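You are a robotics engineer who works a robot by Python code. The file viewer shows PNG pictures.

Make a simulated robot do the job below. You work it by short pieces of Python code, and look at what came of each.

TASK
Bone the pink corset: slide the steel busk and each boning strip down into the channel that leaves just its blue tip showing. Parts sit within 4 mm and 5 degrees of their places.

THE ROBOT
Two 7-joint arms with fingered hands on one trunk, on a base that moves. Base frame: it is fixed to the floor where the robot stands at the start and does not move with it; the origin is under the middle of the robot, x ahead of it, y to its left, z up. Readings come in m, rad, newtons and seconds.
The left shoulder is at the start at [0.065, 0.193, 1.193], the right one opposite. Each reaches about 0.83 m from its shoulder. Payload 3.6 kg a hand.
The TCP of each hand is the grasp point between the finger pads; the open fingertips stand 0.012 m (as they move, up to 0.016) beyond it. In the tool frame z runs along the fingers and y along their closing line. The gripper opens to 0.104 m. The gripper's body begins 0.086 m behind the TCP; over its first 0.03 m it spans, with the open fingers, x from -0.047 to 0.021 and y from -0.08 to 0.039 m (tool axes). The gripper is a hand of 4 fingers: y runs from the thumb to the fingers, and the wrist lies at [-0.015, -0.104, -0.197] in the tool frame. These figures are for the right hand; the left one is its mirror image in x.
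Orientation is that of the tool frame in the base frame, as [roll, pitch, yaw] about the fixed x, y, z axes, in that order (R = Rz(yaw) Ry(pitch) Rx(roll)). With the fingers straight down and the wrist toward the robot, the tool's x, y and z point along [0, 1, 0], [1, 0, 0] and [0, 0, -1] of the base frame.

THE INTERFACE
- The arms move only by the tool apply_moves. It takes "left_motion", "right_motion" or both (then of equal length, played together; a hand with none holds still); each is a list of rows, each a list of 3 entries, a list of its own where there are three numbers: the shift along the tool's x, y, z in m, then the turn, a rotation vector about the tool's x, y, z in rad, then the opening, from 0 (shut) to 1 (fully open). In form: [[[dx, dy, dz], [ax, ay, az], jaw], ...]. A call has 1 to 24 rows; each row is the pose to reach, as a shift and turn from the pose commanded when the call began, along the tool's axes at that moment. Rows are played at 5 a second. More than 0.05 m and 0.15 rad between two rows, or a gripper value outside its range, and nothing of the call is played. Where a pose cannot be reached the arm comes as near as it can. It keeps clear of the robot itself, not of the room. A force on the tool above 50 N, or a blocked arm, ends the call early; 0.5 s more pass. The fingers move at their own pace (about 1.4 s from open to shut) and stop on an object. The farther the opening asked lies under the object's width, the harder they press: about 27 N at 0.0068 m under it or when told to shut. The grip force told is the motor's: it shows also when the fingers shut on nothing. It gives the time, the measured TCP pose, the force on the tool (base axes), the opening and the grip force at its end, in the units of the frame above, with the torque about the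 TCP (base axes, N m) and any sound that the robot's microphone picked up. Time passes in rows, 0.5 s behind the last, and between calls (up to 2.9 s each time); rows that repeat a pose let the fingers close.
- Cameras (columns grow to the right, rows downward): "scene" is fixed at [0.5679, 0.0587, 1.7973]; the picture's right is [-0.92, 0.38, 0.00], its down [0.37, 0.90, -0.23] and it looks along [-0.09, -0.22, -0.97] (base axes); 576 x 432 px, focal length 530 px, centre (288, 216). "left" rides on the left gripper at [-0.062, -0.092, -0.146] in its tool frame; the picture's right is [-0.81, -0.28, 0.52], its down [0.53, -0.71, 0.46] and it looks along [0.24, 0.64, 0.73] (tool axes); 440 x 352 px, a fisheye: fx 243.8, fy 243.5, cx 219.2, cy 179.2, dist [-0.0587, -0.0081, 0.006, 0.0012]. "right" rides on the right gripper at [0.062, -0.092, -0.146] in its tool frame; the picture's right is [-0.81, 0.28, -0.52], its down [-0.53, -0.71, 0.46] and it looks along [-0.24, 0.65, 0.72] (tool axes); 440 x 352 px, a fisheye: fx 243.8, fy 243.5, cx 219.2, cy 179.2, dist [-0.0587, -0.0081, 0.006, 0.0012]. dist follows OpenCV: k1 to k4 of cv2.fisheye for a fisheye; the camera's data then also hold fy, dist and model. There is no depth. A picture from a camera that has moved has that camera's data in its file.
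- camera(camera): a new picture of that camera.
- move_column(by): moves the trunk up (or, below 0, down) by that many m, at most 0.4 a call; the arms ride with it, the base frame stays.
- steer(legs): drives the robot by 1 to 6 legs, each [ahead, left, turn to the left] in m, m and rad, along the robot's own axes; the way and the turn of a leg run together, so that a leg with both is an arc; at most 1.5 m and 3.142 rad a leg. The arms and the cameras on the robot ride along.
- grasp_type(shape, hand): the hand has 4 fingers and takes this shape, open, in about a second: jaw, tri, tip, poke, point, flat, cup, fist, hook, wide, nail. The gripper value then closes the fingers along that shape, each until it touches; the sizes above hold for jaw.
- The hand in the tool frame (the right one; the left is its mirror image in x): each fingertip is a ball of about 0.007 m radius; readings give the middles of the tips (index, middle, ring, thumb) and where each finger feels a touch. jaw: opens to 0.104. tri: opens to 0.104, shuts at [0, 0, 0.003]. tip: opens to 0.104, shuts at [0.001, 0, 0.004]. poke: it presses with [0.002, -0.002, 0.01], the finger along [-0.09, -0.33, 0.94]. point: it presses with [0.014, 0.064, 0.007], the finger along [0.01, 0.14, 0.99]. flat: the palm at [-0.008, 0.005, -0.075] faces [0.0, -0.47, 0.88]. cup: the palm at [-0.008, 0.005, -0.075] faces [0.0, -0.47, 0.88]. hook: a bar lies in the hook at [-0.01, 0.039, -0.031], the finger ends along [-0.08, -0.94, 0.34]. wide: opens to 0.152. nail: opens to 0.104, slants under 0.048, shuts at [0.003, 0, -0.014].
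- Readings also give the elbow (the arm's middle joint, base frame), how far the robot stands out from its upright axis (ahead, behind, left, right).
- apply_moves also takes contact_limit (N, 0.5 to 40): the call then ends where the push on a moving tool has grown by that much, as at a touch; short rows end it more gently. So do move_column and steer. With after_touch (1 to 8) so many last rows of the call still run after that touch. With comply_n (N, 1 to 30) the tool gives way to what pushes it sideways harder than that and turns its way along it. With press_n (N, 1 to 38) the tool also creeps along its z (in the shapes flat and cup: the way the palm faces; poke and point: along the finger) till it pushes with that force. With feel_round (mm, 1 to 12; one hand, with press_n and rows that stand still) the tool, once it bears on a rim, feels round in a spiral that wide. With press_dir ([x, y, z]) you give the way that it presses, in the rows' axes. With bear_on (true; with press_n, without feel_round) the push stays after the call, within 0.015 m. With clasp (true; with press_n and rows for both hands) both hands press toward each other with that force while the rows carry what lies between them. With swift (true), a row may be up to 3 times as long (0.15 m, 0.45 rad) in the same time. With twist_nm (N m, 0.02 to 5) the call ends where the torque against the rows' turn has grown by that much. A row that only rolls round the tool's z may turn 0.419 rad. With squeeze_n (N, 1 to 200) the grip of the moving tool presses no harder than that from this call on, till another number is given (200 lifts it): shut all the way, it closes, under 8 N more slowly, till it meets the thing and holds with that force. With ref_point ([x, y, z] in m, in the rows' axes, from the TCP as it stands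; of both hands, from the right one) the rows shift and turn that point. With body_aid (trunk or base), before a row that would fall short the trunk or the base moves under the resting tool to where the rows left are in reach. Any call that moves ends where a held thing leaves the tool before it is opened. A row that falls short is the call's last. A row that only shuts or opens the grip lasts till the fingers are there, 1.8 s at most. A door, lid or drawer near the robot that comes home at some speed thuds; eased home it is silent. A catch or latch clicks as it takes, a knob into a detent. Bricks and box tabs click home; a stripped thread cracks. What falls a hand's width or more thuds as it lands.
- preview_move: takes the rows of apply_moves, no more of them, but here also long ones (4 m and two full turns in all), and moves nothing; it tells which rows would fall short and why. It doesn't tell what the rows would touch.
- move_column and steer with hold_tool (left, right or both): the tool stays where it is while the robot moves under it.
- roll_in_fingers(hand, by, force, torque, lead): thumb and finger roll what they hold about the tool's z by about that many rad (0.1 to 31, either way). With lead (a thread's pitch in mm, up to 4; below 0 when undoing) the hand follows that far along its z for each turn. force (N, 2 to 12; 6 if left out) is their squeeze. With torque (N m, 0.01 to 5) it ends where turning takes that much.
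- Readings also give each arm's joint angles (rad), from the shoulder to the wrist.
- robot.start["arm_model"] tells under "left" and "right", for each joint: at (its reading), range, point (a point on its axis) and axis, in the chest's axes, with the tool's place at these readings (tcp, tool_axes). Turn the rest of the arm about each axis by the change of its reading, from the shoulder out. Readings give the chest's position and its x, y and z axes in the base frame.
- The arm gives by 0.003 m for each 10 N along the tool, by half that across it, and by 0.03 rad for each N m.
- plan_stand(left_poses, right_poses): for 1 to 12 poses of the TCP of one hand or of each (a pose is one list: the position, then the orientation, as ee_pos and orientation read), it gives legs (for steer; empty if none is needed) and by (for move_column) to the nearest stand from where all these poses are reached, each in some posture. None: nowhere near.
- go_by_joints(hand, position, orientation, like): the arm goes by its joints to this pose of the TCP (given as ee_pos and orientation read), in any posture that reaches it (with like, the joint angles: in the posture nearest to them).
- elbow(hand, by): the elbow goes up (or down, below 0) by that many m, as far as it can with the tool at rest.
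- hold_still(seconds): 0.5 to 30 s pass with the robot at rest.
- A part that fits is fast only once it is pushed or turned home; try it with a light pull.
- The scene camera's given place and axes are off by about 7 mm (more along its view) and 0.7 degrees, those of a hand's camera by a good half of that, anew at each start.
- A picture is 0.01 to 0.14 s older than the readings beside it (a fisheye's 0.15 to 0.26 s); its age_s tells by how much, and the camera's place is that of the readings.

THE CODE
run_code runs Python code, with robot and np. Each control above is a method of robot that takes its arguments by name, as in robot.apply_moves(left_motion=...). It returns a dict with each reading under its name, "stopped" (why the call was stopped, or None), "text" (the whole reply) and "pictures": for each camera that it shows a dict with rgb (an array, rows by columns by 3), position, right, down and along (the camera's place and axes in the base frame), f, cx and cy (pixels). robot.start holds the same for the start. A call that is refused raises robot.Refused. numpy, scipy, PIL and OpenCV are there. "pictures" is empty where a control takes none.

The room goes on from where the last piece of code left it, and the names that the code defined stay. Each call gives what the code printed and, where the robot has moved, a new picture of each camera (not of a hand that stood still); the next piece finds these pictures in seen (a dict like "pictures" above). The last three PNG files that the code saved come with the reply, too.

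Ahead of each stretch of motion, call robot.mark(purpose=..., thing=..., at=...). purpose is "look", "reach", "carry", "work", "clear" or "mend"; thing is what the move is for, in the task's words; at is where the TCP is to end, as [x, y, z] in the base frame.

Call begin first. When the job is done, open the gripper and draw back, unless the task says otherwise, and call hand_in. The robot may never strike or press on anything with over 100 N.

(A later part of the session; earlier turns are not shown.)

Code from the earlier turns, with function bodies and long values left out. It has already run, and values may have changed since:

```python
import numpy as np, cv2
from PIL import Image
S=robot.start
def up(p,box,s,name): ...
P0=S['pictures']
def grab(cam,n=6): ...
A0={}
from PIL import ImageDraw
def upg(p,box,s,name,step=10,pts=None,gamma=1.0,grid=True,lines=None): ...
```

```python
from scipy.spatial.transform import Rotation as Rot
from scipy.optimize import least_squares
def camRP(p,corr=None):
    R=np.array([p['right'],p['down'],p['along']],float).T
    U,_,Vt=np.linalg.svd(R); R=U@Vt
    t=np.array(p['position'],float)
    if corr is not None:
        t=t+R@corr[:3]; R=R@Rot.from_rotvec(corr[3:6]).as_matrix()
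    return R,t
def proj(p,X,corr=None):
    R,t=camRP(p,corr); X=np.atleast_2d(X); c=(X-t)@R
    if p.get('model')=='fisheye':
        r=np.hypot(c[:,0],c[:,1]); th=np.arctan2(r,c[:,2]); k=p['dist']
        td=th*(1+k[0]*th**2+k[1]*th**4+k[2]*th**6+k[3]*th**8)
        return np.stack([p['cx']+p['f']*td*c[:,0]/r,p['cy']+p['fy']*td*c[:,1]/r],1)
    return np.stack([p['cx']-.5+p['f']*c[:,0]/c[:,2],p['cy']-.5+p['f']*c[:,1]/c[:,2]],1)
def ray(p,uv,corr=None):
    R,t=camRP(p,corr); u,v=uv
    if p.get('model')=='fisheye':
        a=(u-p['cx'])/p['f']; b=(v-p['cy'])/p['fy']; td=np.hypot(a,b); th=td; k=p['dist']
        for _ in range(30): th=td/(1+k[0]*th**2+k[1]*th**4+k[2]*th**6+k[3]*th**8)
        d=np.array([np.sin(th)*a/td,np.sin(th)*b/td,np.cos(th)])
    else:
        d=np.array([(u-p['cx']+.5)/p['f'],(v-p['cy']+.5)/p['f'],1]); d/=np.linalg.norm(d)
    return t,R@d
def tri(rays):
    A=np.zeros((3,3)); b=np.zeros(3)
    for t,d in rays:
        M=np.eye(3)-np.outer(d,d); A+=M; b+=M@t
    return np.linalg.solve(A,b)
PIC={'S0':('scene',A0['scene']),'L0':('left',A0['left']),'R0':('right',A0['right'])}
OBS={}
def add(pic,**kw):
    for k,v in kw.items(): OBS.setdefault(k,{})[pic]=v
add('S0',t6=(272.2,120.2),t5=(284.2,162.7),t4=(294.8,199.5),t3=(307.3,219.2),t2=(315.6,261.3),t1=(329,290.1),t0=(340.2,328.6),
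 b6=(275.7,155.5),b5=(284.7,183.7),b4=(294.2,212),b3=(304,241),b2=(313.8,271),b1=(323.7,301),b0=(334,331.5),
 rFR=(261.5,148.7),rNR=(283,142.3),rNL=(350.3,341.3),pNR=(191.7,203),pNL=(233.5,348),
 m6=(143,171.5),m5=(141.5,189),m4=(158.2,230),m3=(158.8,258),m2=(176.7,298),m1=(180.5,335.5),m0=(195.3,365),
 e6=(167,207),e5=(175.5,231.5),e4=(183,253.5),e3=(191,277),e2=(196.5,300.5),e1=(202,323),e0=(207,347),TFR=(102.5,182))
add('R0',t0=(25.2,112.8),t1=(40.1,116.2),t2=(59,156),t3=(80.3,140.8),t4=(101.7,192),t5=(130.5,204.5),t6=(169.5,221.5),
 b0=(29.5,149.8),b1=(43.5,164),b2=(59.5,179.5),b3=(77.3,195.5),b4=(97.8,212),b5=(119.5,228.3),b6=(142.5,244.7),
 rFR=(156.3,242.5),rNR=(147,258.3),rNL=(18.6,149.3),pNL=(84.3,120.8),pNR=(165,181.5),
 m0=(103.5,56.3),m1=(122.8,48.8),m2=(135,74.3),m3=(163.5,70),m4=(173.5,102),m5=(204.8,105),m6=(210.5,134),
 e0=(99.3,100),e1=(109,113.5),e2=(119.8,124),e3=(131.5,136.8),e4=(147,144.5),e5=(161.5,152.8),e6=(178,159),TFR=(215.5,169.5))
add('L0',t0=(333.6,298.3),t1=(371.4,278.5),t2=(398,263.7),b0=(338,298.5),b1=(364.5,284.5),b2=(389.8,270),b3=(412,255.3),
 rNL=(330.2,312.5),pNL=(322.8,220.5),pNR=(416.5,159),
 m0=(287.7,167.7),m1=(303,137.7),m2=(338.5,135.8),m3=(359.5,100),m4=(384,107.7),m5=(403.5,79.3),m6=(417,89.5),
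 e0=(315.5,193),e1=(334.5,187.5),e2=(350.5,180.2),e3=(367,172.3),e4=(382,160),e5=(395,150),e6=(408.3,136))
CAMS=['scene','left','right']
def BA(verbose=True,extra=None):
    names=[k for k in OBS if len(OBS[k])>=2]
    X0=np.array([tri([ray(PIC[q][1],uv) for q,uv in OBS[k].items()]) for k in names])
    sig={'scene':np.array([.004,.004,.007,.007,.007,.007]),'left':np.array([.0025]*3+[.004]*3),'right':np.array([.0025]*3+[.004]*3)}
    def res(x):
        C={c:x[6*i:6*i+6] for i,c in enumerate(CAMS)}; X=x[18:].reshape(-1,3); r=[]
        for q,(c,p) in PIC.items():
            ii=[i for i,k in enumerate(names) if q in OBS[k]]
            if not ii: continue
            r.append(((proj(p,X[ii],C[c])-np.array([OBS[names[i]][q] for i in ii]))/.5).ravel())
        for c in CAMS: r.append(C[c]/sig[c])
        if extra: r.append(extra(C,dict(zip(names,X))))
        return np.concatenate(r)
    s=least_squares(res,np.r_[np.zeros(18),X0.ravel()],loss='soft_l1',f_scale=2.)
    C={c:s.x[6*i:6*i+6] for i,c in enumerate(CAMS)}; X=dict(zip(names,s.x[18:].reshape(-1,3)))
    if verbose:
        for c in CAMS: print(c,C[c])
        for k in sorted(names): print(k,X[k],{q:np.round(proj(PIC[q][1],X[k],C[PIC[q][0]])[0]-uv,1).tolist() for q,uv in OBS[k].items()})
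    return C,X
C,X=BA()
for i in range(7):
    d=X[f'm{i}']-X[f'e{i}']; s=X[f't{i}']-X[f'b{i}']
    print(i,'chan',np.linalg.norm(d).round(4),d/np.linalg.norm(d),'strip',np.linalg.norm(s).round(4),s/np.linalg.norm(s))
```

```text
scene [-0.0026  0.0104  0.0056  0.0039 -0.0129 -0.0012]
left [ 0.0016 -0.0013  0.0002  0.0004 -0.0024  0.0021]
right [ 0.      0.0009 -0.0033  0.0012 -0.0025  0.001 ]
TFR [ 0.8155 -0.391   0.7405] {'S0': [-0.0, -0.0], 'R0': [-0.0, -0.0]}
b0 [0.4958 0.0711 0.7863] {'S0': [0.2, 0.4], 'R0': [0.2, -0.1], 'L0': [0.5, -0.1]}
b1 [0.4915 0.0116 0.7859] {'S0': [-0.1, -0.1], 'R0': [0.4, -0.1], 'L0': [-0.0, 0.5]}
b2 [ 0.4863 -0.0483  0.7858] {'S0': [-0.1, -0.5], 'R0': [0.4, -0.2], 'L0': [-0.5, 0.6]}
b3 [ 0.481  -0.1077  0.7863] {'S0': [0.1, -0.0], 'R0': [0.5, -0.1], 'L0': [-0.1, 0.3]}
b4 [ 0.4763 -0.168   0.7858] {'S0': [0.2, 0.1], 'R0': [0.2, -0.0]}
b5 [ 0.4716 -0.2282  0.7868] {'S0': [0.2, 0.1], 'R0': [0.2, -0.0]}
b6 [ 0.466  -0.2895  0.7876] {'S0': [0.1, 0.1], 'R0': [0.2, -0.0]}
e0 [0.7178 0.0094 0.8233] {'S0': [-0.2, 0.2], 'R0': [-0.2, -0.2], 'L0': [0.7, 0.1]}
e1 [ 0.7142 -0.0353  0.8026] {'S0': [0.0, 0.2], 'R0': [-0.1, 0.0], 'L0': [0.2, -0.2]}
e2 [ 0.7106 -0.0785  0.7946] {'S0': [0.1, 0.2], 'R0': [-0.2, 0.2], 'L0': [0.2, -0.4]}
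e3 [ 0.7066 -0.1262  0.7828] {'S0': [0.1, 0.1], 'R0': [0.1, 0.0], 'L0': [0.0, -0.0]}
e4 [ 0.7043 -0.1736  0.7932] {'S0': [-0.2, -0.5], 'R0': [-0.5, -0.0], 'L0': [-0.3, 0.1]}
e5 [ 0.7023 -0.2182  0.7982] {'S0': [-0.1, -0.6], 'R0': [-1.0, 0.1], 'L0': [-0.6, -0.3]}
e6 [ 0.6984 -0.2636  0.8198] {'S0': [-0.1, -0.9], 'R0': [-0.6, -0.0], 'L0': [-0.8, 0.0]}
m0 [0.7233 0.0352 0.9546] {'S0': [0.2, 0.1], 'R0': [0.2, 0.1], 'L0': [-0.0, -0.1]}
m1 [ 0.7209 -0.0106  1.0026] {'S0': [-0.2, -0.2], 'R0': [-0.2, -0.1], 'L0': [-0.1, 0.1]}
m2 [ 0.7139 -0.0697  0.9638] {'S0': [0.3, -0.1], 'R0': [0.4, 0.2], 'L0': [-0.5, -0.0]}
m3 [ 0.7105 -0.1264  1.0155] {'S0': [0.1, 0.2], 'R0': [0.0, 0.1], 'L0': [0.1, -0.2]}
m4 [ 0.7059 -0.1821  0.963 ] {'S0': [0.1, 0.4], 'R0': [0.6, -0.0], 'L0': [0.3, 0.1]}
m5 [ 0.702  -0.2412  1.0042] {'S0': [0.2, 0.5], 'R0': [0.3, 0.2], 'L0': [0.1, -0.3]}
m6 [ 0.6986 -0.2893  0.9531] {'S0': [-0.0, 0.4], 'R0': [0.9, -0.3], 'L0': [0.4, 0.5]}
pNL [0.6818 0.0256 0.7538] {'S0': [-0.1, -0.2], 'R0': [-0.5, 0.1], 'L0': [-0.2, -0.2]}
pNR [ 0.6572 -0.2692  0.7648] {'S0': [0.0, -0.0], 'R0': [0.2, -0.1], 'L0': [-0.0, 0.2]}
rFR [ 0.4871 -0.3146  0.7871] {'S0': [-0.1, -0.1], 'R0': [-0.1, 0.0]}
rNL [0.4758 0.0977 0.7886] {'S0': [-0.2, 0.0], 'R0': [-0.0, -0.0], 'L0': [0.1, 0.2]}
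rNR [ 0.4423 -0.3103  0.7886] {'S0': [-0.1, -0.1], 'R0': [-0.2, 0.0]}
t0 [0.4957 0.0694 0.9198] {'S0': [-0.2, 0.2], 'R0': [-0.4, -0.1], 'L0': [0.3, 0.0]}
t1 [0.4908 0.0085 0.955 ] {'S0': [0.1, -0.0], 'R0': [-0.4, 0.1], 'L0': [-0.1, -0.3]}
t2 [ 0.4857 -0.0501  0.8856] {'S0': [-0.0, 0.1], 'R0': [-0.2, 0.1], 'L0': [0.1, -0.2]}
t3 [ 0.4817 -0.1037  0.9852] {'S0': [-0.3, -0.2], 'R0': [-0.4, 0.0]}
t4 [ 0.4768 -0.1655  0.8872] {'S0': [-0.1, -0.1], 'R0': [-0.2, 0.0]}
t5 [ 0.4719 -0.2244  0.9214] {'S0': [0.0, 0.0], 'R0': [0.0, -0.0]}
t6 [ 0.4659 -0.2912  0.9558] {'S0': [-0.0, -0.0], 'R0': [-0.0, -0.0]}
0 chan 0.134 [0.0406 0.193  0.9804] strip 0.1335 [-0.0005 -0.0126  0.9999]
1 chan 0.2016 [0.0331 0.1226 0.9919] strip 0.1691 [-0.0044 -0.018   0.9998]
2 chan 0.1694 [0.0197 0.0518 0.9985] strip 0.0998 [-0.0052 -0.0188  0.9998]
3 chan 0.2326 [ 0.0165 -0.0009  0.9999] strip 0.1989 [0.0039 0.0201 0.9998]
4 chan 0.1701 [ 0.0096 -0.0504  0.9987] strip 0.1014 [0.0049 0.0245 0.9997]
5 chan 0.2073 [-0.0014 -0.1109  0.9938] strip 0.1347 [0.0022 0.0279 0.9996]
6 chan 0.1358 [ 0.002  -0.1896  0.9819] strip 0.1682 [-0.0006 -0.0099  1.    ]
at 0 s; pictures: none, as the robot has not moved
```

```python
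def Rof(o): return Rot.from_euler('xyz',o).as_matrix()
def eul(R): return Rot.from_matrix(R).as_euler('xyz')
def RV(v): return Rot.from_rotvec(np.array(v,float)).as_matrix()
ST=dict(S)
def pose(h,st=None):
    st=st or ST
    return np.array(st[h+'_ee_pos'],float),Rof(st[h+'_orientation'])
def row(p0,R0,p,R,j):
    return [(R0.T@(np.array(p)-p0)).tolist(),Rot.from_matrix(R0.T@R).as_rotvec().tolist(),float(j)]
yaw=np.radians(-4.6)
ex=np.array([np.cos(yaw),np.sin(yaw),0]); ey=np.array([-np.sin(yaw),np.cos(yaw),0]); ez=np.array([0,0,1.])
def Rtool(y,z):
    z=np.array(z,float); z/=np.linalg.norm(z); y=np.array(y,float); y=y-z*(y@z); y/=np.linalg.norm(y)
    return np.array([np.cross(y,z),y,z]).T
RgR=Rtool(ey,-ez); RgL=Rtool(-ey,-ez); Rc=Rtool(ex,-ez)
p0,R0=pose('right')
seq=[([.4817,-.1037,1.05],RgR),([.4817,-.1037,.975],RgR),([.4817,-.1037,1.04],RgR),([.71,-.126,1.26],Rc),([.71,-.126,1.04],Rc)]
r=robot.preview_move(right_motion=[row(p0,R0,p,R,.3) for p,R in seq]); print(r['text'])
print(robot.plan_stand(right_poses=[list(p)+list(eul(R)) for p,R in seq])['text'])
# own model
AM=S['arm_model']
def fk(h,q,st=None,full=False):
    st=st or ST; m=AM[h]; R=np.eye(3); t=np.zeros(3); P=[]
    for i in range(7):
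        a=np.array(m['axis'][i]); a=a/np.linalg.norm(a); c=np.array(m['point'][i]); P.append(R@c+t)
        Ri=RV(a*(q[i]-m['at'][i])); t=t+R@(c-Ri@c); R=R@Ri
    Cx=np.array(st['chest axes']).T; cp=np.array(st['chest position'])
    p=Cx@(R@np.array(m['tcp'])+t)+cp; Rt=Cx@R@np.array(m['tool_axes']).T
    if full: return p,Rt,np.array(P)@Cx.T+cp
    return p,Rt
for h in ['left','right']:
    print(fk(h,S[h+'_joint angles'],full=True))
```

```text
right hand would fall short: row 1, 2, 3, 4 (row 1: joint 7 at its end (1 is at the shoulder); short by 0.101 m and 0.663 rad; another posture of the arm reaches the last pose; with body_aid the robot looks for a place from which the rows are in reach)
right fingertips at the last pose, as now bent (base frame): [[0.769, -0.124, 1.038], [0.768, -0.141, 1.037], [0.767, -0.158, 1.041], [0.651, -0.121, 1.038]]
legs: [[0.15, 0.0, 0.0]]
by: 0.0
(array([0.5715, 0.1052, 1.1537]), array([[-0.0014,  1.    , -0.002 ],
       [ 1.    ,  0.0014, -0.0002],
       [-0.0002, -0.002 , -1.    ]]), array([[0.0641, 0.1248, 1.1945],
       [0.0641, 0.1928, 1.1945],
       [0.1459, 0.2372, 1.1848],
       [0.3496, 0.321 , 1.1792],
       [0.4056, 0.2642, 1.2338],
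       [0.4674, 0.1202, 1.3512],
       [0.5004, 0.1202, 1.3071]]))
(array([ 0.3882, -0.2894,  1.1499]), array([[ 0.0008,  1.    ,  0.0006],
       [ 1.    , -0.0007,  0.0011],
       [ 0.0011,  0.0006, -1.    ]]), array([[ 0.0641, -0.1244,  1.1945],
       [ 0.0641, -0.1924,  1.1945],
       [ 0.0856, -0.2823,  1.1796],
       [ 0.1574, -0.49  ,  1.1642],
       [ 0.2112, -0.4435,  1.2297],
       [ 0.2837, -0.3045,  1.3471],
       [ 0.3168, -0.3045,  1.3032]]))
at 0 s; pictures: scene
```

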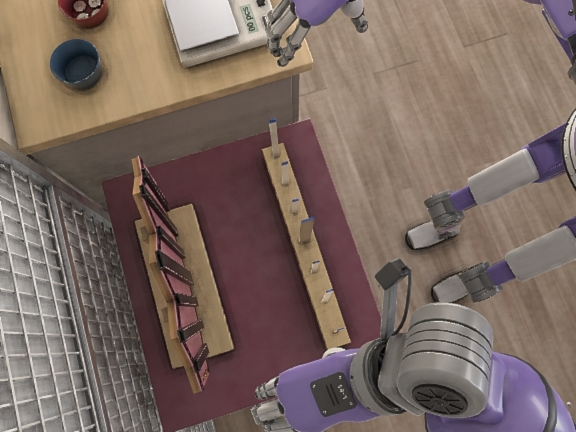

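```python
import time
def mkarm(h):
    m=AM[h]; ax=np.array(m['axis']); ax/=np.linalg.norm(ax,axis=1)[:,None]
    K=np.array([[[0,-a[2],a[1]],[a[2],0,-a[0]],[-a[1],a[0],0]] for a in ax])
    T=np.array(m['tool_axes']).T; U,_,Vt=np.linalg.svd(T)
    return dict(ax=ax,K=K,K2=K@K,pt=np.array(m['point']),at=np.array(m['at']),rng=np.array(m['range']),tcp=np.array(m['tcp']),T=U@Vt)
ARM={h:mkarm(h) for h in ['left','right']}
I3=np.eye(3)
def fkc(h,q):
    m=ARM[h]; R=I3; t=np.zeros(3); P=np.zeros((7,3)); A=np.zeros((7,3)); d=q-m['at']; s=np.sin(d); c=1-np.cos(d)
    for i in range(7):
        P[i]=R@m['pt'][i]+t; A[i]=R@m['ax'][i]
        R=R@(I3+s[i]*m['K'][i]+c[i]*m['K2'][i]); t=P[i]-R@m['pt'][i]
    return R@m['tcp']+t,R@m['T'],P,A
def chest(st=None):
    st=st or ST; return np.array(st['chest position']),np.array(st['chest axes']).T
def logR(R):
    v=np.array([R[2,1]-R[1,2],R[0,2]-R[2,0],R[1,0]-R[0,1]])/2; s=np.linalg.norm(v); c=(np.trace(R)-1)/2
    return v*(np.arctan2(s,c)/s if s>1e-9 else 1)
def ik(h,p,R,q0,ch=None,it=60,null=0.3):
    cp,Cx=ch or chest(); p=Cx.T@(np.array(p)-cp); R=Cx.T@R; q=np.array(q0,float); rg=ARM[h]['rng']; mid=rg.mean(1); hw=(rg[:,1]-rg[:,0])/2
    for k in range(it):
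        pp,RR,P,A=fkc(h,q); e=np.r_[p-pp,.3*logR(R@RR.T)]
        J=np.r_[np.cross(A,pp-P).T,.3*A.T]; Ji=J.T@np.linalg.inv(J@J.T+1e-4*np.eye(6))
        u=(q-mid)/hw; g=-null*u**7*(k<it-8)
        dq=Ji@e+(np.eye(7)-Ji@J)@g; n=np.abs(dq).max()
        if n>.3: dq*=.3/n
        q=np.clip(q+dq,rg[:,0],rg[:,1])
    pp,RR,P,A=fkc(h,q); err=np.linalg.norm(np.r_[p-pp,.3*logR(R@RR.T)])
    return q,err,np.minimum(q-rg[:,0],rg[:,1]-q).min(),Cx@P[3]+cp
qR=np.array(S['right_joint angles']); qL=np.array(S['left_joint angles'])
cp,Cx=chest()
def side(R,a): return R@RV([0,a,0])
for dx in [0,.08,.15]:
  ch=(cp+[dx,0,0],Cx)
  for a in [-45,-25,0,25,45]:
    out=[]
    for p,R in [([.4817,-.1037,1.0],RgR),([.4817,-.1037,1.0],RgL),([.71,-.126,1.26],Rc),([.71,-.126,1.03],Rc)]:
        q,e,m,el=ik('right',p,side(R,np.radians(a)),qR,ch); out.append(f'e{e:.3f} m{m:.2f} j4 {q[3]:.2f} j6 {q[5]:.2f} j7 {q[6]:.2f}')
    print(dx,a,' | '.join(out))
print(side(Rc,.4))
```

```text
0 -45 e0.000 m0.08 j4 2.36 j6 0.53 j7 -2.93 | e0.058 m0.00 j4 0.66 j6 2.01 j7 -1.28 | e0.027 m0.11 j4 0.33 j6 1.54 j7 -2.90 | e0.000 m0.32 j4 0.63 j6 1.41 j7 -2.51
0 -25 e0.180 m0.00 j4 2.13 j6 0.66 j7 -3.00 | e0.000 m0.08 j4 1.19 j6 1.93 j7 -0.77 | e0.016 m0.14 j4 0.33 j6 1.50 j7 -2.86 | e0.000 m0.55 j4 0.89 j6 1.30 j7 -2.36
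0 0 e0.226 m0.00 j4 1.74 j6 1.51 j7 -3.00 | e0.000 m0.24 j4 1.63 j6 1.77 j7 -0.27 | e0.001 m0.14 j4 0.19 j6 1.40 j7 -2.87 | e0.000 m0.72 j4 1.08 j6 1.11 j7 -2.28
0 25 e0.220 m0.00 j4 1.29 j6 1.87 j7 -3.00 | e0.000 m0.28 j4 1.95 j6 1.73 j7 0.24 | e0.000 m0.44 j4 0.68 j6 1.32 j7 -2.56 | e0.000 m0.68 j4 1.16 j6 0.92 j7 -2.33
0 45 e0.228 m0.00 j4 0.83 j6 2.01 j7 -3.00 | e0.000 m0.25 j4 2.10 j6 1.75 j7 0.66 | e0.000 m0.56 j4 0.87 j6 1.21 j7 -2.45 | e0.000 m0.52 j4 1.14 j6 0.82 j7 -2.48
0.08 -45 e0.076 m0.00 j4 2.51 j6 0.75 j7 -2.97 | e0.000 m0.00 j4 1.32 j6 2.00 j7 -0.84 | e0.000 m0.30 j4 0.98 j6 1.71 j7 -2.63 | e0.000 m0.40 j4 1.29 j6 1.60 j7 -2.17
0.08 -25 e0.035 m0.00 j4 2.45 j6 0.40 j7 -3.00 | e0.000 m0.16 j4 1.62 j6 1.84 j7 -0.48 | e0.000 m0.36 j4 1.04 j6 1.65 j7 -2.51 | e0.000 m0.55 j4 1.44 j6 1.46 j7 -2.07
0.08 0 e0.168 m0.00 j4 2.10 j6 1.48 j7 -3.00 | e0.000 m0.27 j4 1.96 j6 1.74 j7 -0.01 | e0.000 m0.46 j4 1.16 j6 1.54 j7 -2.36 | e0.000 m0.76 j4 1.57 j6 1.25 j7 -2.02
0.08 25 e0.145 m0.00 j4 1.75 j6 1.91 j7 -3.00 | e0.000 m0.29 j4 2.22 j6 1.72 j7 0.50 | e0.000 m0.62 j4 1.30 j6 1.38 j7 -2.22 | e0.000 m0.88 j4 1.63 j6 1.03 j7 -2.06
0.08 45 e0.122 m0.00 j4 1.45 j6 2.01 j7 -3.00 | e0.000 m0.18 j4 2.33 j6 1.74 j7 0.95 | e0.000 m0.76 j4 1.41 j6 1.24 j7 -2.14 | e0.000 m0.83 j4 1.61 j6 0.84 j7 -2.18
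0.15 -45 e0.301 m0.00 j4 2.51 j6 0.79 j7 -3.00 | e0.000 m0.11 j4 1.67 j6 1.90 j7 -0.59 | e0.000 m0.18 j4 1.38 j6 1.82 j7 -2.41 | e0.000 m0.31 j4 1.65 j6 1.69 j7 -1.94
0.15 -25 e0.126 m0.00 j4 2.51 j6 0.73 j7 -3.00 | e0.000 m0.22 j4 1.92 j6 1.78 j7 -0.25 | e0.000 m0.25 j4 1.43 j6 1.76 j7 -2.30 | e0.000 m0.44 j4 1.78 j6 1.57 j7 -1.87
0.15 0 e0.123 m0.00 j4 2.39 j6 1.45 j7 -3.00 | e0.000 m0.30 j4 2.20 j6 1.71 j7 0.22 | e0.000 m0.37 j4 1.52 j6 1.63 j7 -2.16 | e0.000 m0.61 j4 1.90 j6 1.36 j7 -1.84
0.15 25 e0.093 m0.00 j4 2.06 j6 1.94 j7 -3.00 | e0.000 m0.10 j4 2.41 j6 1.70 j7 0.76 | e0.000 m0.57 j4 1.64 j6 1.44 j7 -2.03 | e0.000 m0.56 j4 1.95 j6 1.13 j7 -1.91
0.15 45 e0.064 m0.00 j4 1.81 j6 2.01 j7 -3.00 | e0.000 m0.03 j4 2.49 j6 1.74 j7 1.22 | e0.000 m0.73 j4 1.73 j6 1.28 j7 -1.95 | e0.000 m0.58 j4 1.94 j6 0.90 j7 -2.01
[[ 0.0739  0.9968  0.0312]
 [ 0.9181 -0.0802  0.3882]
 [ 0.3894  0.     -0.9211]]
at 0 s; pictures: none, as the robot has not moved
```

```python
fan=np.radians([11,6.8,3,0,-3,-6.8,-11])
U=[np.cos(a)*ez+np.sin(a)*ey for a in fan]
Lc=[.138,.207,.173,.238,.173,.207,.138]
def cposes(i): 
    R=Rtool(ex,-U[i]); return [(X[f'm{i}']+U[i]*(Lc[i]+.005),R),(X[f'm{i}']+U[i]*.015,R)]
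def test(h,sh,Rg,strips,chans):
    ch=(cp+np.array(sh),Cx); q0=qL if h=='left' else qR; out=[]
    for s in strips:
        for dz in [-.008,.06]:
            q,e,m,el=ik(h,X[f't{s}']+[0,0,dz],Rg,q0,ch,it=40); out.append(f'{m:.2f}' if e<1e-3 else 'XXXX')
    out.append('|')
    for c in chans:
        for p,R in cposes(c):
            q,e,m,el=ik(h,p,R,q0,ch,it=40); out.append(f'{m:.2f}' if e<1e-3 else 'XXXX')
    print(h,sh,' '.join(out))
for sh in [(.1,0,0),(.13,0,0),(.1,-.1,0),(.13,-.1,0),(.13,-.15,0),(.1,-.2,0),(.13,-.2,0)]:
    test('left',sh,RgL,range(7),range(7))
for sh in [(.08,0,0),(.1,0,0),(.13,0,0),(.1,-.1,0),(.1,.08,0)]:
    test('right',sh,RgL,range(7),range(7))
upg(A0['scene'],(0,0,576,432),2,'a.png',grid=False)
for uv in [(309.5,117.5),(102.5,182),(383,318)]:
    t,d=ray(A0['scene'],uv,C['scene']); print(t+d*(0.743-t[2])/d[2])
print('bench corner',tri([ray(A0['scene'],(313,62),C['scene']),ray(A0['right'],(186,305),C['right'])]))
```

```text
left (0.1, 0, 0) 0.48 0.44 0.47 0.46 0.59 0.52 0.59 0.61 0.57 0.56 0.39 0.39 0.19 0.18 | 0.61 0.72 0.49 0.63 0.53 0.56 0.13 0.36 0.00 0.12 XXXX XXXX XXXX XXXX
left (0.13, 0, 0) 0.36 0.32 0.35 0.34 0.48 0.41 0.48 0.50 0.58 0.57 0.40 0.39 0.19 0.19 | 0.59 0.69 0.49 0.60 0.51 0.58 0.25 0.41 0.10 0.19 XXXX XXXX XXXX XXXX
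left (0.1, -0.1, 0) 0.51 0.47 0.43 0.42 0.49 0.42 0.43 0.44 0.58 0.51 0.64 0.60 0.49 0.48 | 0.62 0.77 0.49 0.65 0.53 0.63 0.42 0.56 0.42 0.48 XXXX 0.24 XXXX XXXX
left (0.13, -0.1, 0) 0.40 0.35 0.31 0.30 0.37 0.30 0.32 0.33 0.47 0.40 0.54 0.50 0.50 0.48 | 0.61 0.75 0.49 0.62 0.52 0.59 0.40 0.54 0.47 0.53 0.09 0.29 XXXX 0.05
left (0.13, -0.15, 0) 0.46 0.42 0.34 0.33 0.36 0.29 0.27 0.29 0.39 0.32 0.43 0.39 0.53 0.52 | 0.62 0.79 0.48 0.65 0.52 0.62 0.40 0.54 0.48 0.53 0.30 0.46 0.14 0.25
left (0.1, -0.2, 0) 0.66 0.54 0.51 0.50 0.50 0.43 0.38 0.39 0.46 0.39 0.46 0.42 0.52 0.51 | 0.64 0.84 0.49 0.70 0.54 0.68 0.42 0.58 0.49 0.57 0.41 0.52 0.28 0.38
left (0.13, -0.2, 0) 0.54 0.51 0.39 0.38 0.38 0.31 0.26 0.27 0.34 0.28 0.35 0.30 0.41 0.40 | 0.63 0.83 0.48 0.68 0.52 0.65 0.40 0.55 0.48 0.54 0.40 0.50 0.33 0.42
right (0.08, 0, 0) 0.14 0.15 0.28 0.24 0.33 0.31 0.28 0.22 0.30 0.27 0.25 0.20 0.16 0.09 | 0.30 0.40 0.42 0.61 0.56 0.71 0.45 0.71 0.61 0.70 0.47 0.69 0.43 0.54
right (0.1, 0, 0) 0.15 0.16 0.29 0.25 0.34 0.32 0.29 0.22 0.30 0.28 0.24 0.20 0.14 0.07 | 0.35 0.44 0.45 0.64 0.54 0.69 0.43 0.67 0.58 0.67 0.51 0.72 0.46 0.58
right (0.13, 0, 0) 0.15 0.16 0.31 0.26 0.35 0.34 0.31 0.23 0.31 0.26 0.19 0.15 0.10 0.05 | 0.40 0.48 0.42 0.59 0.50 0.65 0.39 0.63 0.54 0.64 0.48 0.67 0.51 0.62
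right (0.1, -0.1, 0) XXXX XXXX 0.04 0.04 0.20 0.21 0.29 0.22 0.34 0.32 0.32 0.28 0.26 0.20 | XXXX 0.06 0.03 0.33 0.52 0.58 0.43 0.66 0.56 0.66 0.51 0.73 0.68 0.69
right (0.1, 0.08, 0) 0.31 0.28 0.32 0.26 0.32 0.30 0.24 0.17 0.24 0.20 0.16 0.10 0.05 XXXX | 0.54 0.66 0.45 0.65 0.55 0.67 0.44 0.71 0.57 0.70 0.30 0.49 0.20 0.30
[ 0.3628 -0.3573  0.743 ]
[ 0.8149 -0.3899  0.743 ]
[0.3947 0.0831 0.743 ]
bench corner [ 0.3563 -0.3704  0.9439]
at 0 s; pictures: a.png
```

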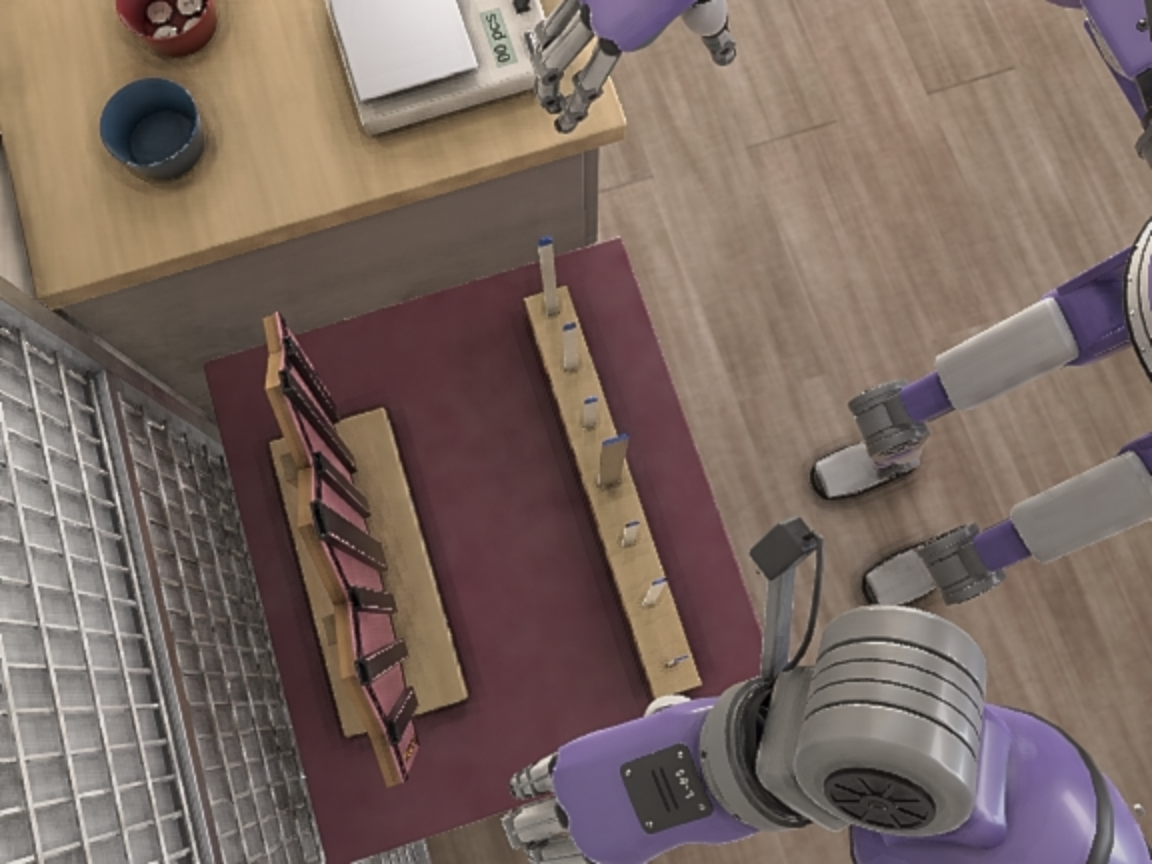

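```python
def plane(p,a,b,c):
    t,d1=ray(p,a,c); _,d2=ray(p,b,c); n=np.cross(d1,d2); n/=np.linalg.norm(n); return n,n@t
n1,d1=plane(A0['right'],(152,52),(230,104),C['right']); n2,d2=plane(A0['left'],(262,117),(343,72),C['left'])
for y in [-.3,-.1,.1]:
    print('rail',np.linalg.solve(np.array([n1,n2,[0,1,0]]),[d1,d2,y]))
upg(A0['right'],(150,200,400,352),5,'a.png')
upg(A0['scene'],(0,0,340,170),4,'b.png',step=20)
upg(A0['scene'],(0,130,200,432),4,'c.png',step=20)
```

```text
rail [ 0.8431 -0.3     0.9532]
rail [ 0.8859 -0.1     0.9299]
rail [0.9286 0.1    0.9065]
at 0 s; pictures: a.png, b.png, c.png
```

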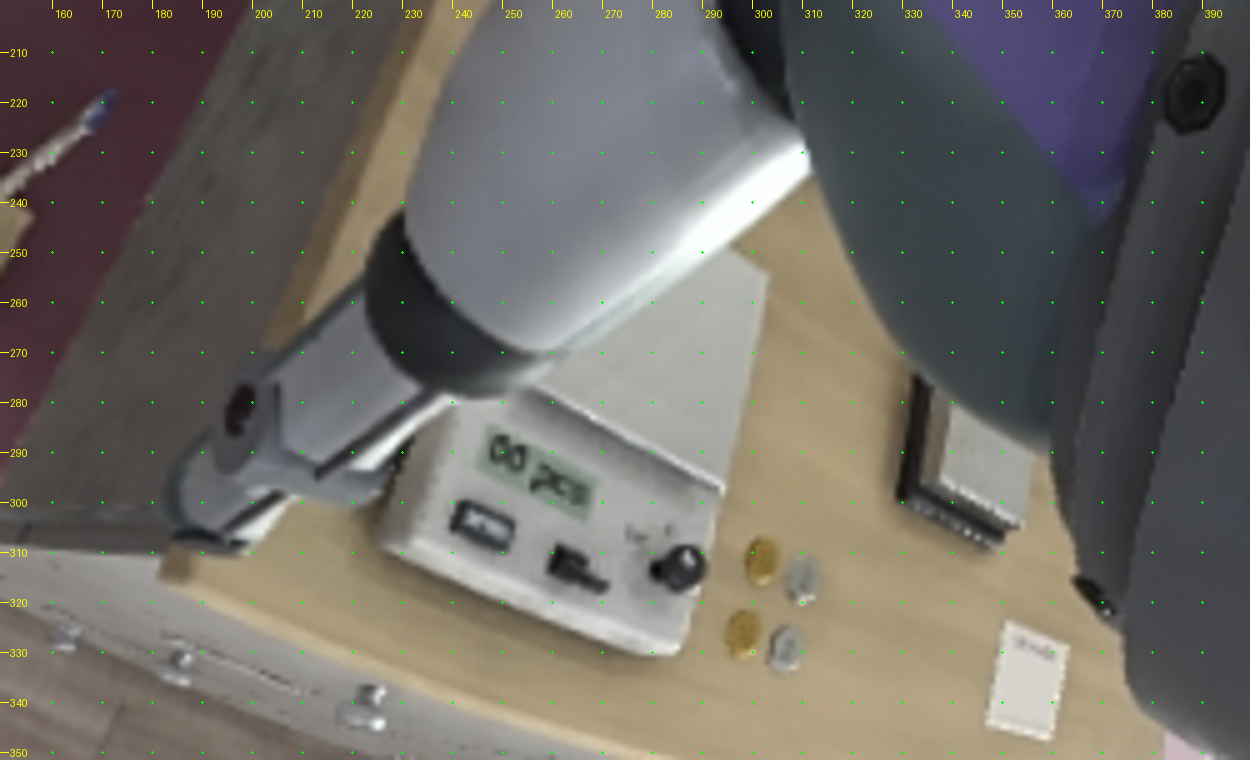

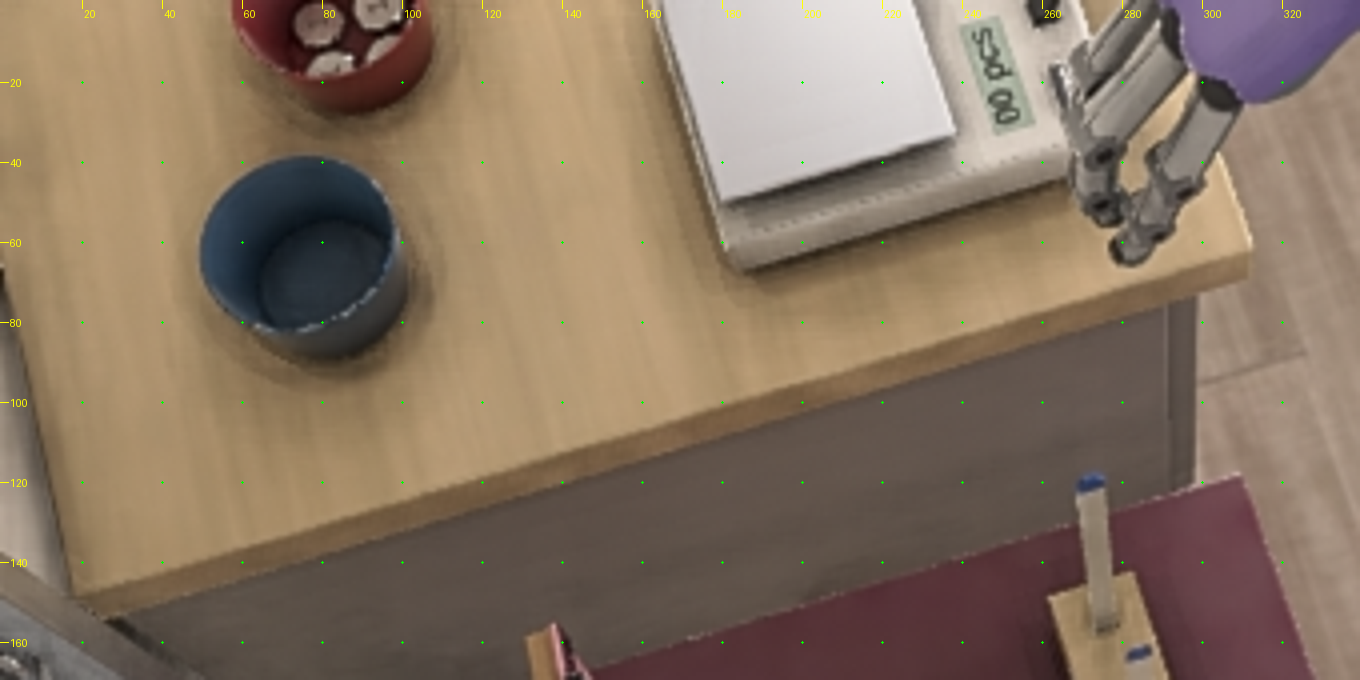

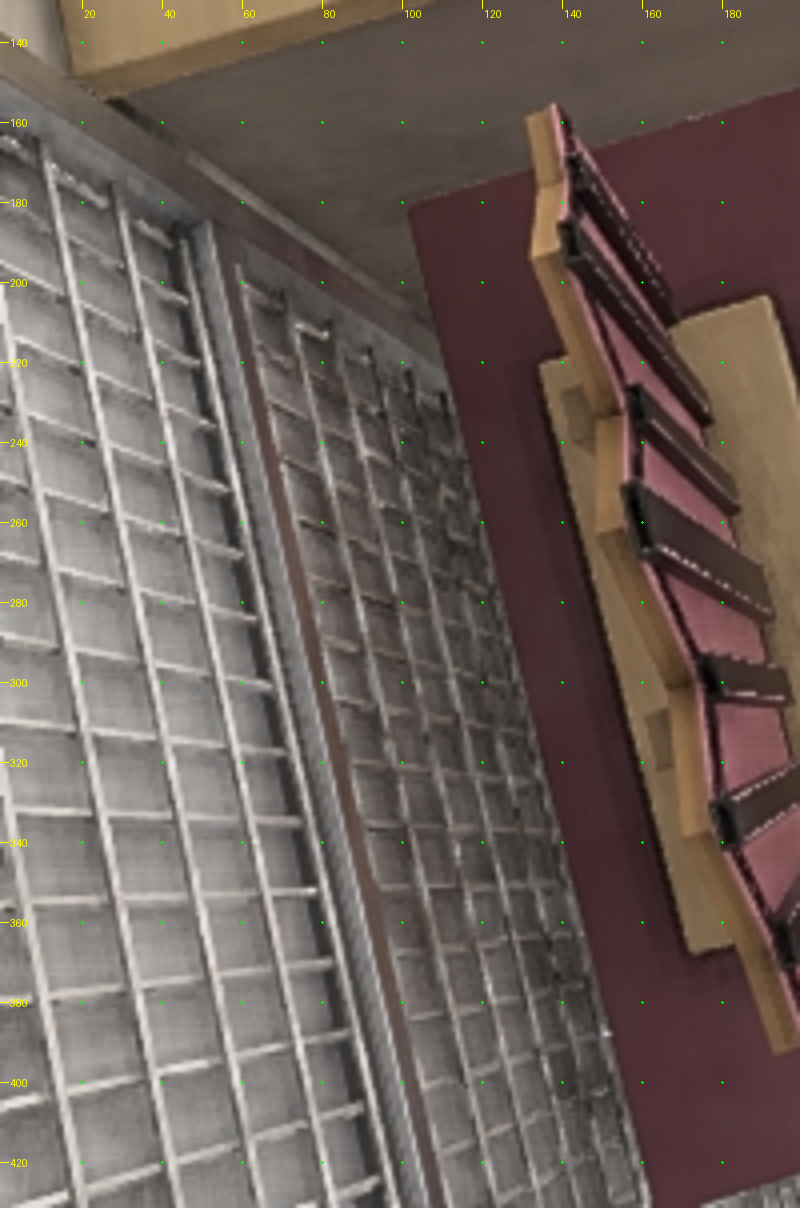

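```python
n3,d3=plane(A0['scene'],(57,200),(104,420),C['scene'])
for y in [-.3,-.1,.1]:
    print('rail',np.linalg.solve(np.array([n1,n3,[0,1,0]]),[d1,d3,y]))
for nm,a,b in [('bench corner',(312,60),(187,313)),('display',(248,19),(256,295)),('pan corner',(238,33),(254,276))]:
    print(nm,tri([ray(A0['scene'],a,C['scene']),ray(A0['right'],b,C['right'])]))
t,d=ray(A0['scene'],(18,148),C['scene']); print(t+d*(0.93-t[2])/d[2])
```

```text
rail [ 0.8456 -0.3     0.9517]
rail [ 0.8671 -0.1     0.9416]
rail [0.8885 0.1    0.9314]
bench corner [ 0.3487 -0.3895  0.9143]
display [ 0.4278 -0.5084  0.9242]
pan corner [ 0.4571 -0.4805  0.9389]
[ 0.889 -0.424  0.93 ]
at 0 s; pictures: none, as the robot has not moved
```

```python
def upd(r,show=True):
    global ST
    ST=dict(ST); ST.update({k:v for k,v in r.items() if k not in('pictures',)})
    if show: print(r['text'])
    return r
robot.mark(purpose='reach',thing='steel busk',at=[0.683,-0.095,1.153])
r=upd(robot.steer(legs=[[0.11,-0.20,0.0]]))
```

```text
time: 2.7
left_ee_pos: [0.6804, -0.0961, 1.1526]
left_orientation: [-3.139, 0.0, 1.572]
left_wrist_force: [0.0, -0.7, -0.2]
left_moment: [0.04, 0.02, 0.01]
left_width: 0.1033
left_grip_force: 0.1
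left_shape: jaw
left_fingertips: [[-0.0055, 0.0572, 0.0026], [0.0108, 0.0592, 0.0036], [0.0277, 0.0598, 0.0001], [-0.0006, -0.059, 0.0018]]
left_joint angles: [1.906, 0.494, -0.878, 1.707, 0.927, -1.866, 0.878]
left_elbow: [0.4583, 0.1201, 1.1802]
right_ee_pos: [0.4979, -0.4909, 1.148]
right_orientation: [-3.14, -0.001, 1.571]
right_wrist_force: [0.3, 0.1, 0.5]
right_moment: [0.02, 0.0, 0.0]
right_width: 0.1038
right_grip_force: 0.0
right_shape: jaw
right_fingertips: [[0.0057, 0.0571, 0.0042], [-0.011, 0.059, 0.0045], [-0.0279, 0.0593, 0.0002], [-0.0004, -0.0588, 0.002]]
right_joint angles: [1.417, 1.286, -0.227, 2.337, -1.7, 1.831, -2.316]
right_elbow: [0.2654, -0.6931, 1.1631]
trunk travel left (down, up): [-0.425, 0.111]
robot x, y, heading: [0.111, -0.2007, -0.002]
stands out: [0.649, 0.26, 0.397, 0.566]
chest position: [0.1567, -0.2011, 1.2027]
chest axes: [[0.8985, 0.0014, -0.4389], [-0.0014, 1.0, 0.0003], [0.4389, 0.0003, 0.8985]]
at 3 s; pictures: scene, right, left
```

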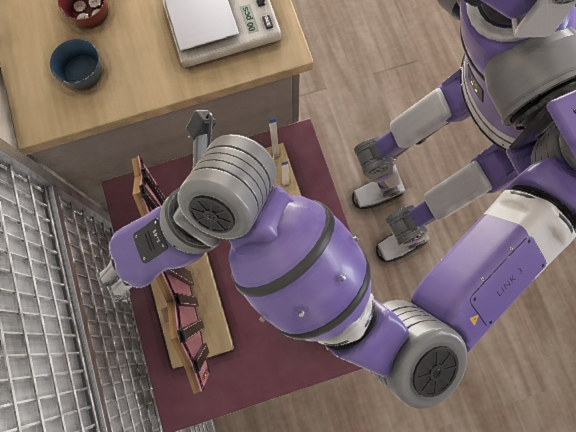

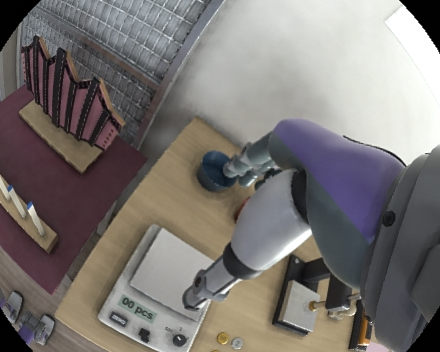

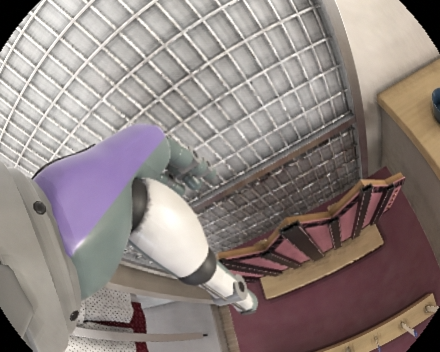

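```python
LOG=[]
def snap(tag,cams=('left','right','scene'),n=8):
    out={}
    for c in cams:
        p,sd,r=grab(c,n if c!='scene' else 3); p['st']={k:v for k,v in ST.items()}
        PIC[c[0].upper()+tag]=(c,p); out[c]=p
    return out
A1=snap('1')
for st,A in [(S,A0),(ST,A1)]:
  for h in ['left','right']:
    p,R=pose(h,st); Rc_,tc=camRP(A[h]); pf,Rf=fk(h,st[h+'_joint angles'],st)
    print(h,'cam in tool (reading)',R.T@(tc-p),'(fk)',Rf.T@(tc-pf),'ee-fk',p-pf, R.T@Rc_[:,2], Rf.T@Rc_[:,2])
print(ST['left_ee_pos'],ST['left_joint angles'],A1['left']['position'].tolist())
upg(A1['left'],(210,165,415,305),7,'a.png',gamma=.7)
upg(A1['right'],(10,25,140,180),8,'b.png',gamma=.7)
upg(A1['left'],(320,280,440,352),8,'c.png',gamma=.8)
```

```text
left cam in tool (reading) [-0.0627 -0.0936 -0.1464] (fk) [-0.0624 -0.0921 -0.1454] ee-fk [ 0.0019  0.0001 -0.0009] [0.2463 0.6441 0.7242] [0.2451 0.6457 0.7233]
right cam in tool (reading) [ 0.0605 -0.091  -0.145 ] (fk) [ 0.06   -0.0906 -0.1436] ee-fk [ 0.0001 -0.0006 -0.0016] [-0.2442  0.647   0.7223] [-0.2449  0.6452  0.7237]
left cam in tool (reading) [-0.0625 -0.091  -0.1452] (fk) [-0.0631 -0.0925 -0.1448] ee-fk [-0.0015 -0.0008 -0.0004] [0.2436 0.6443 0.7249] [0.2426 0.6445 0.7251]
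right cam in tool (reading) [ 0.061  -0.0917 -0.1459] (fk) [ 0.0601 -0.0923 -0.1453] ee-fk [-0.0007 -0.0007 -0.0008] [-0.244   0.6455  0.7238] [-0.2431  0.6445  0.7249]
[0.6804, -0.0961, 1.1526] [1.906, 0.494, -0.878, 1.707, 0.927, -1.866, 0.878] [0.5899, -0.1587, 1.298]
at 3 s; pictures: a.png, b.png, c.png
```

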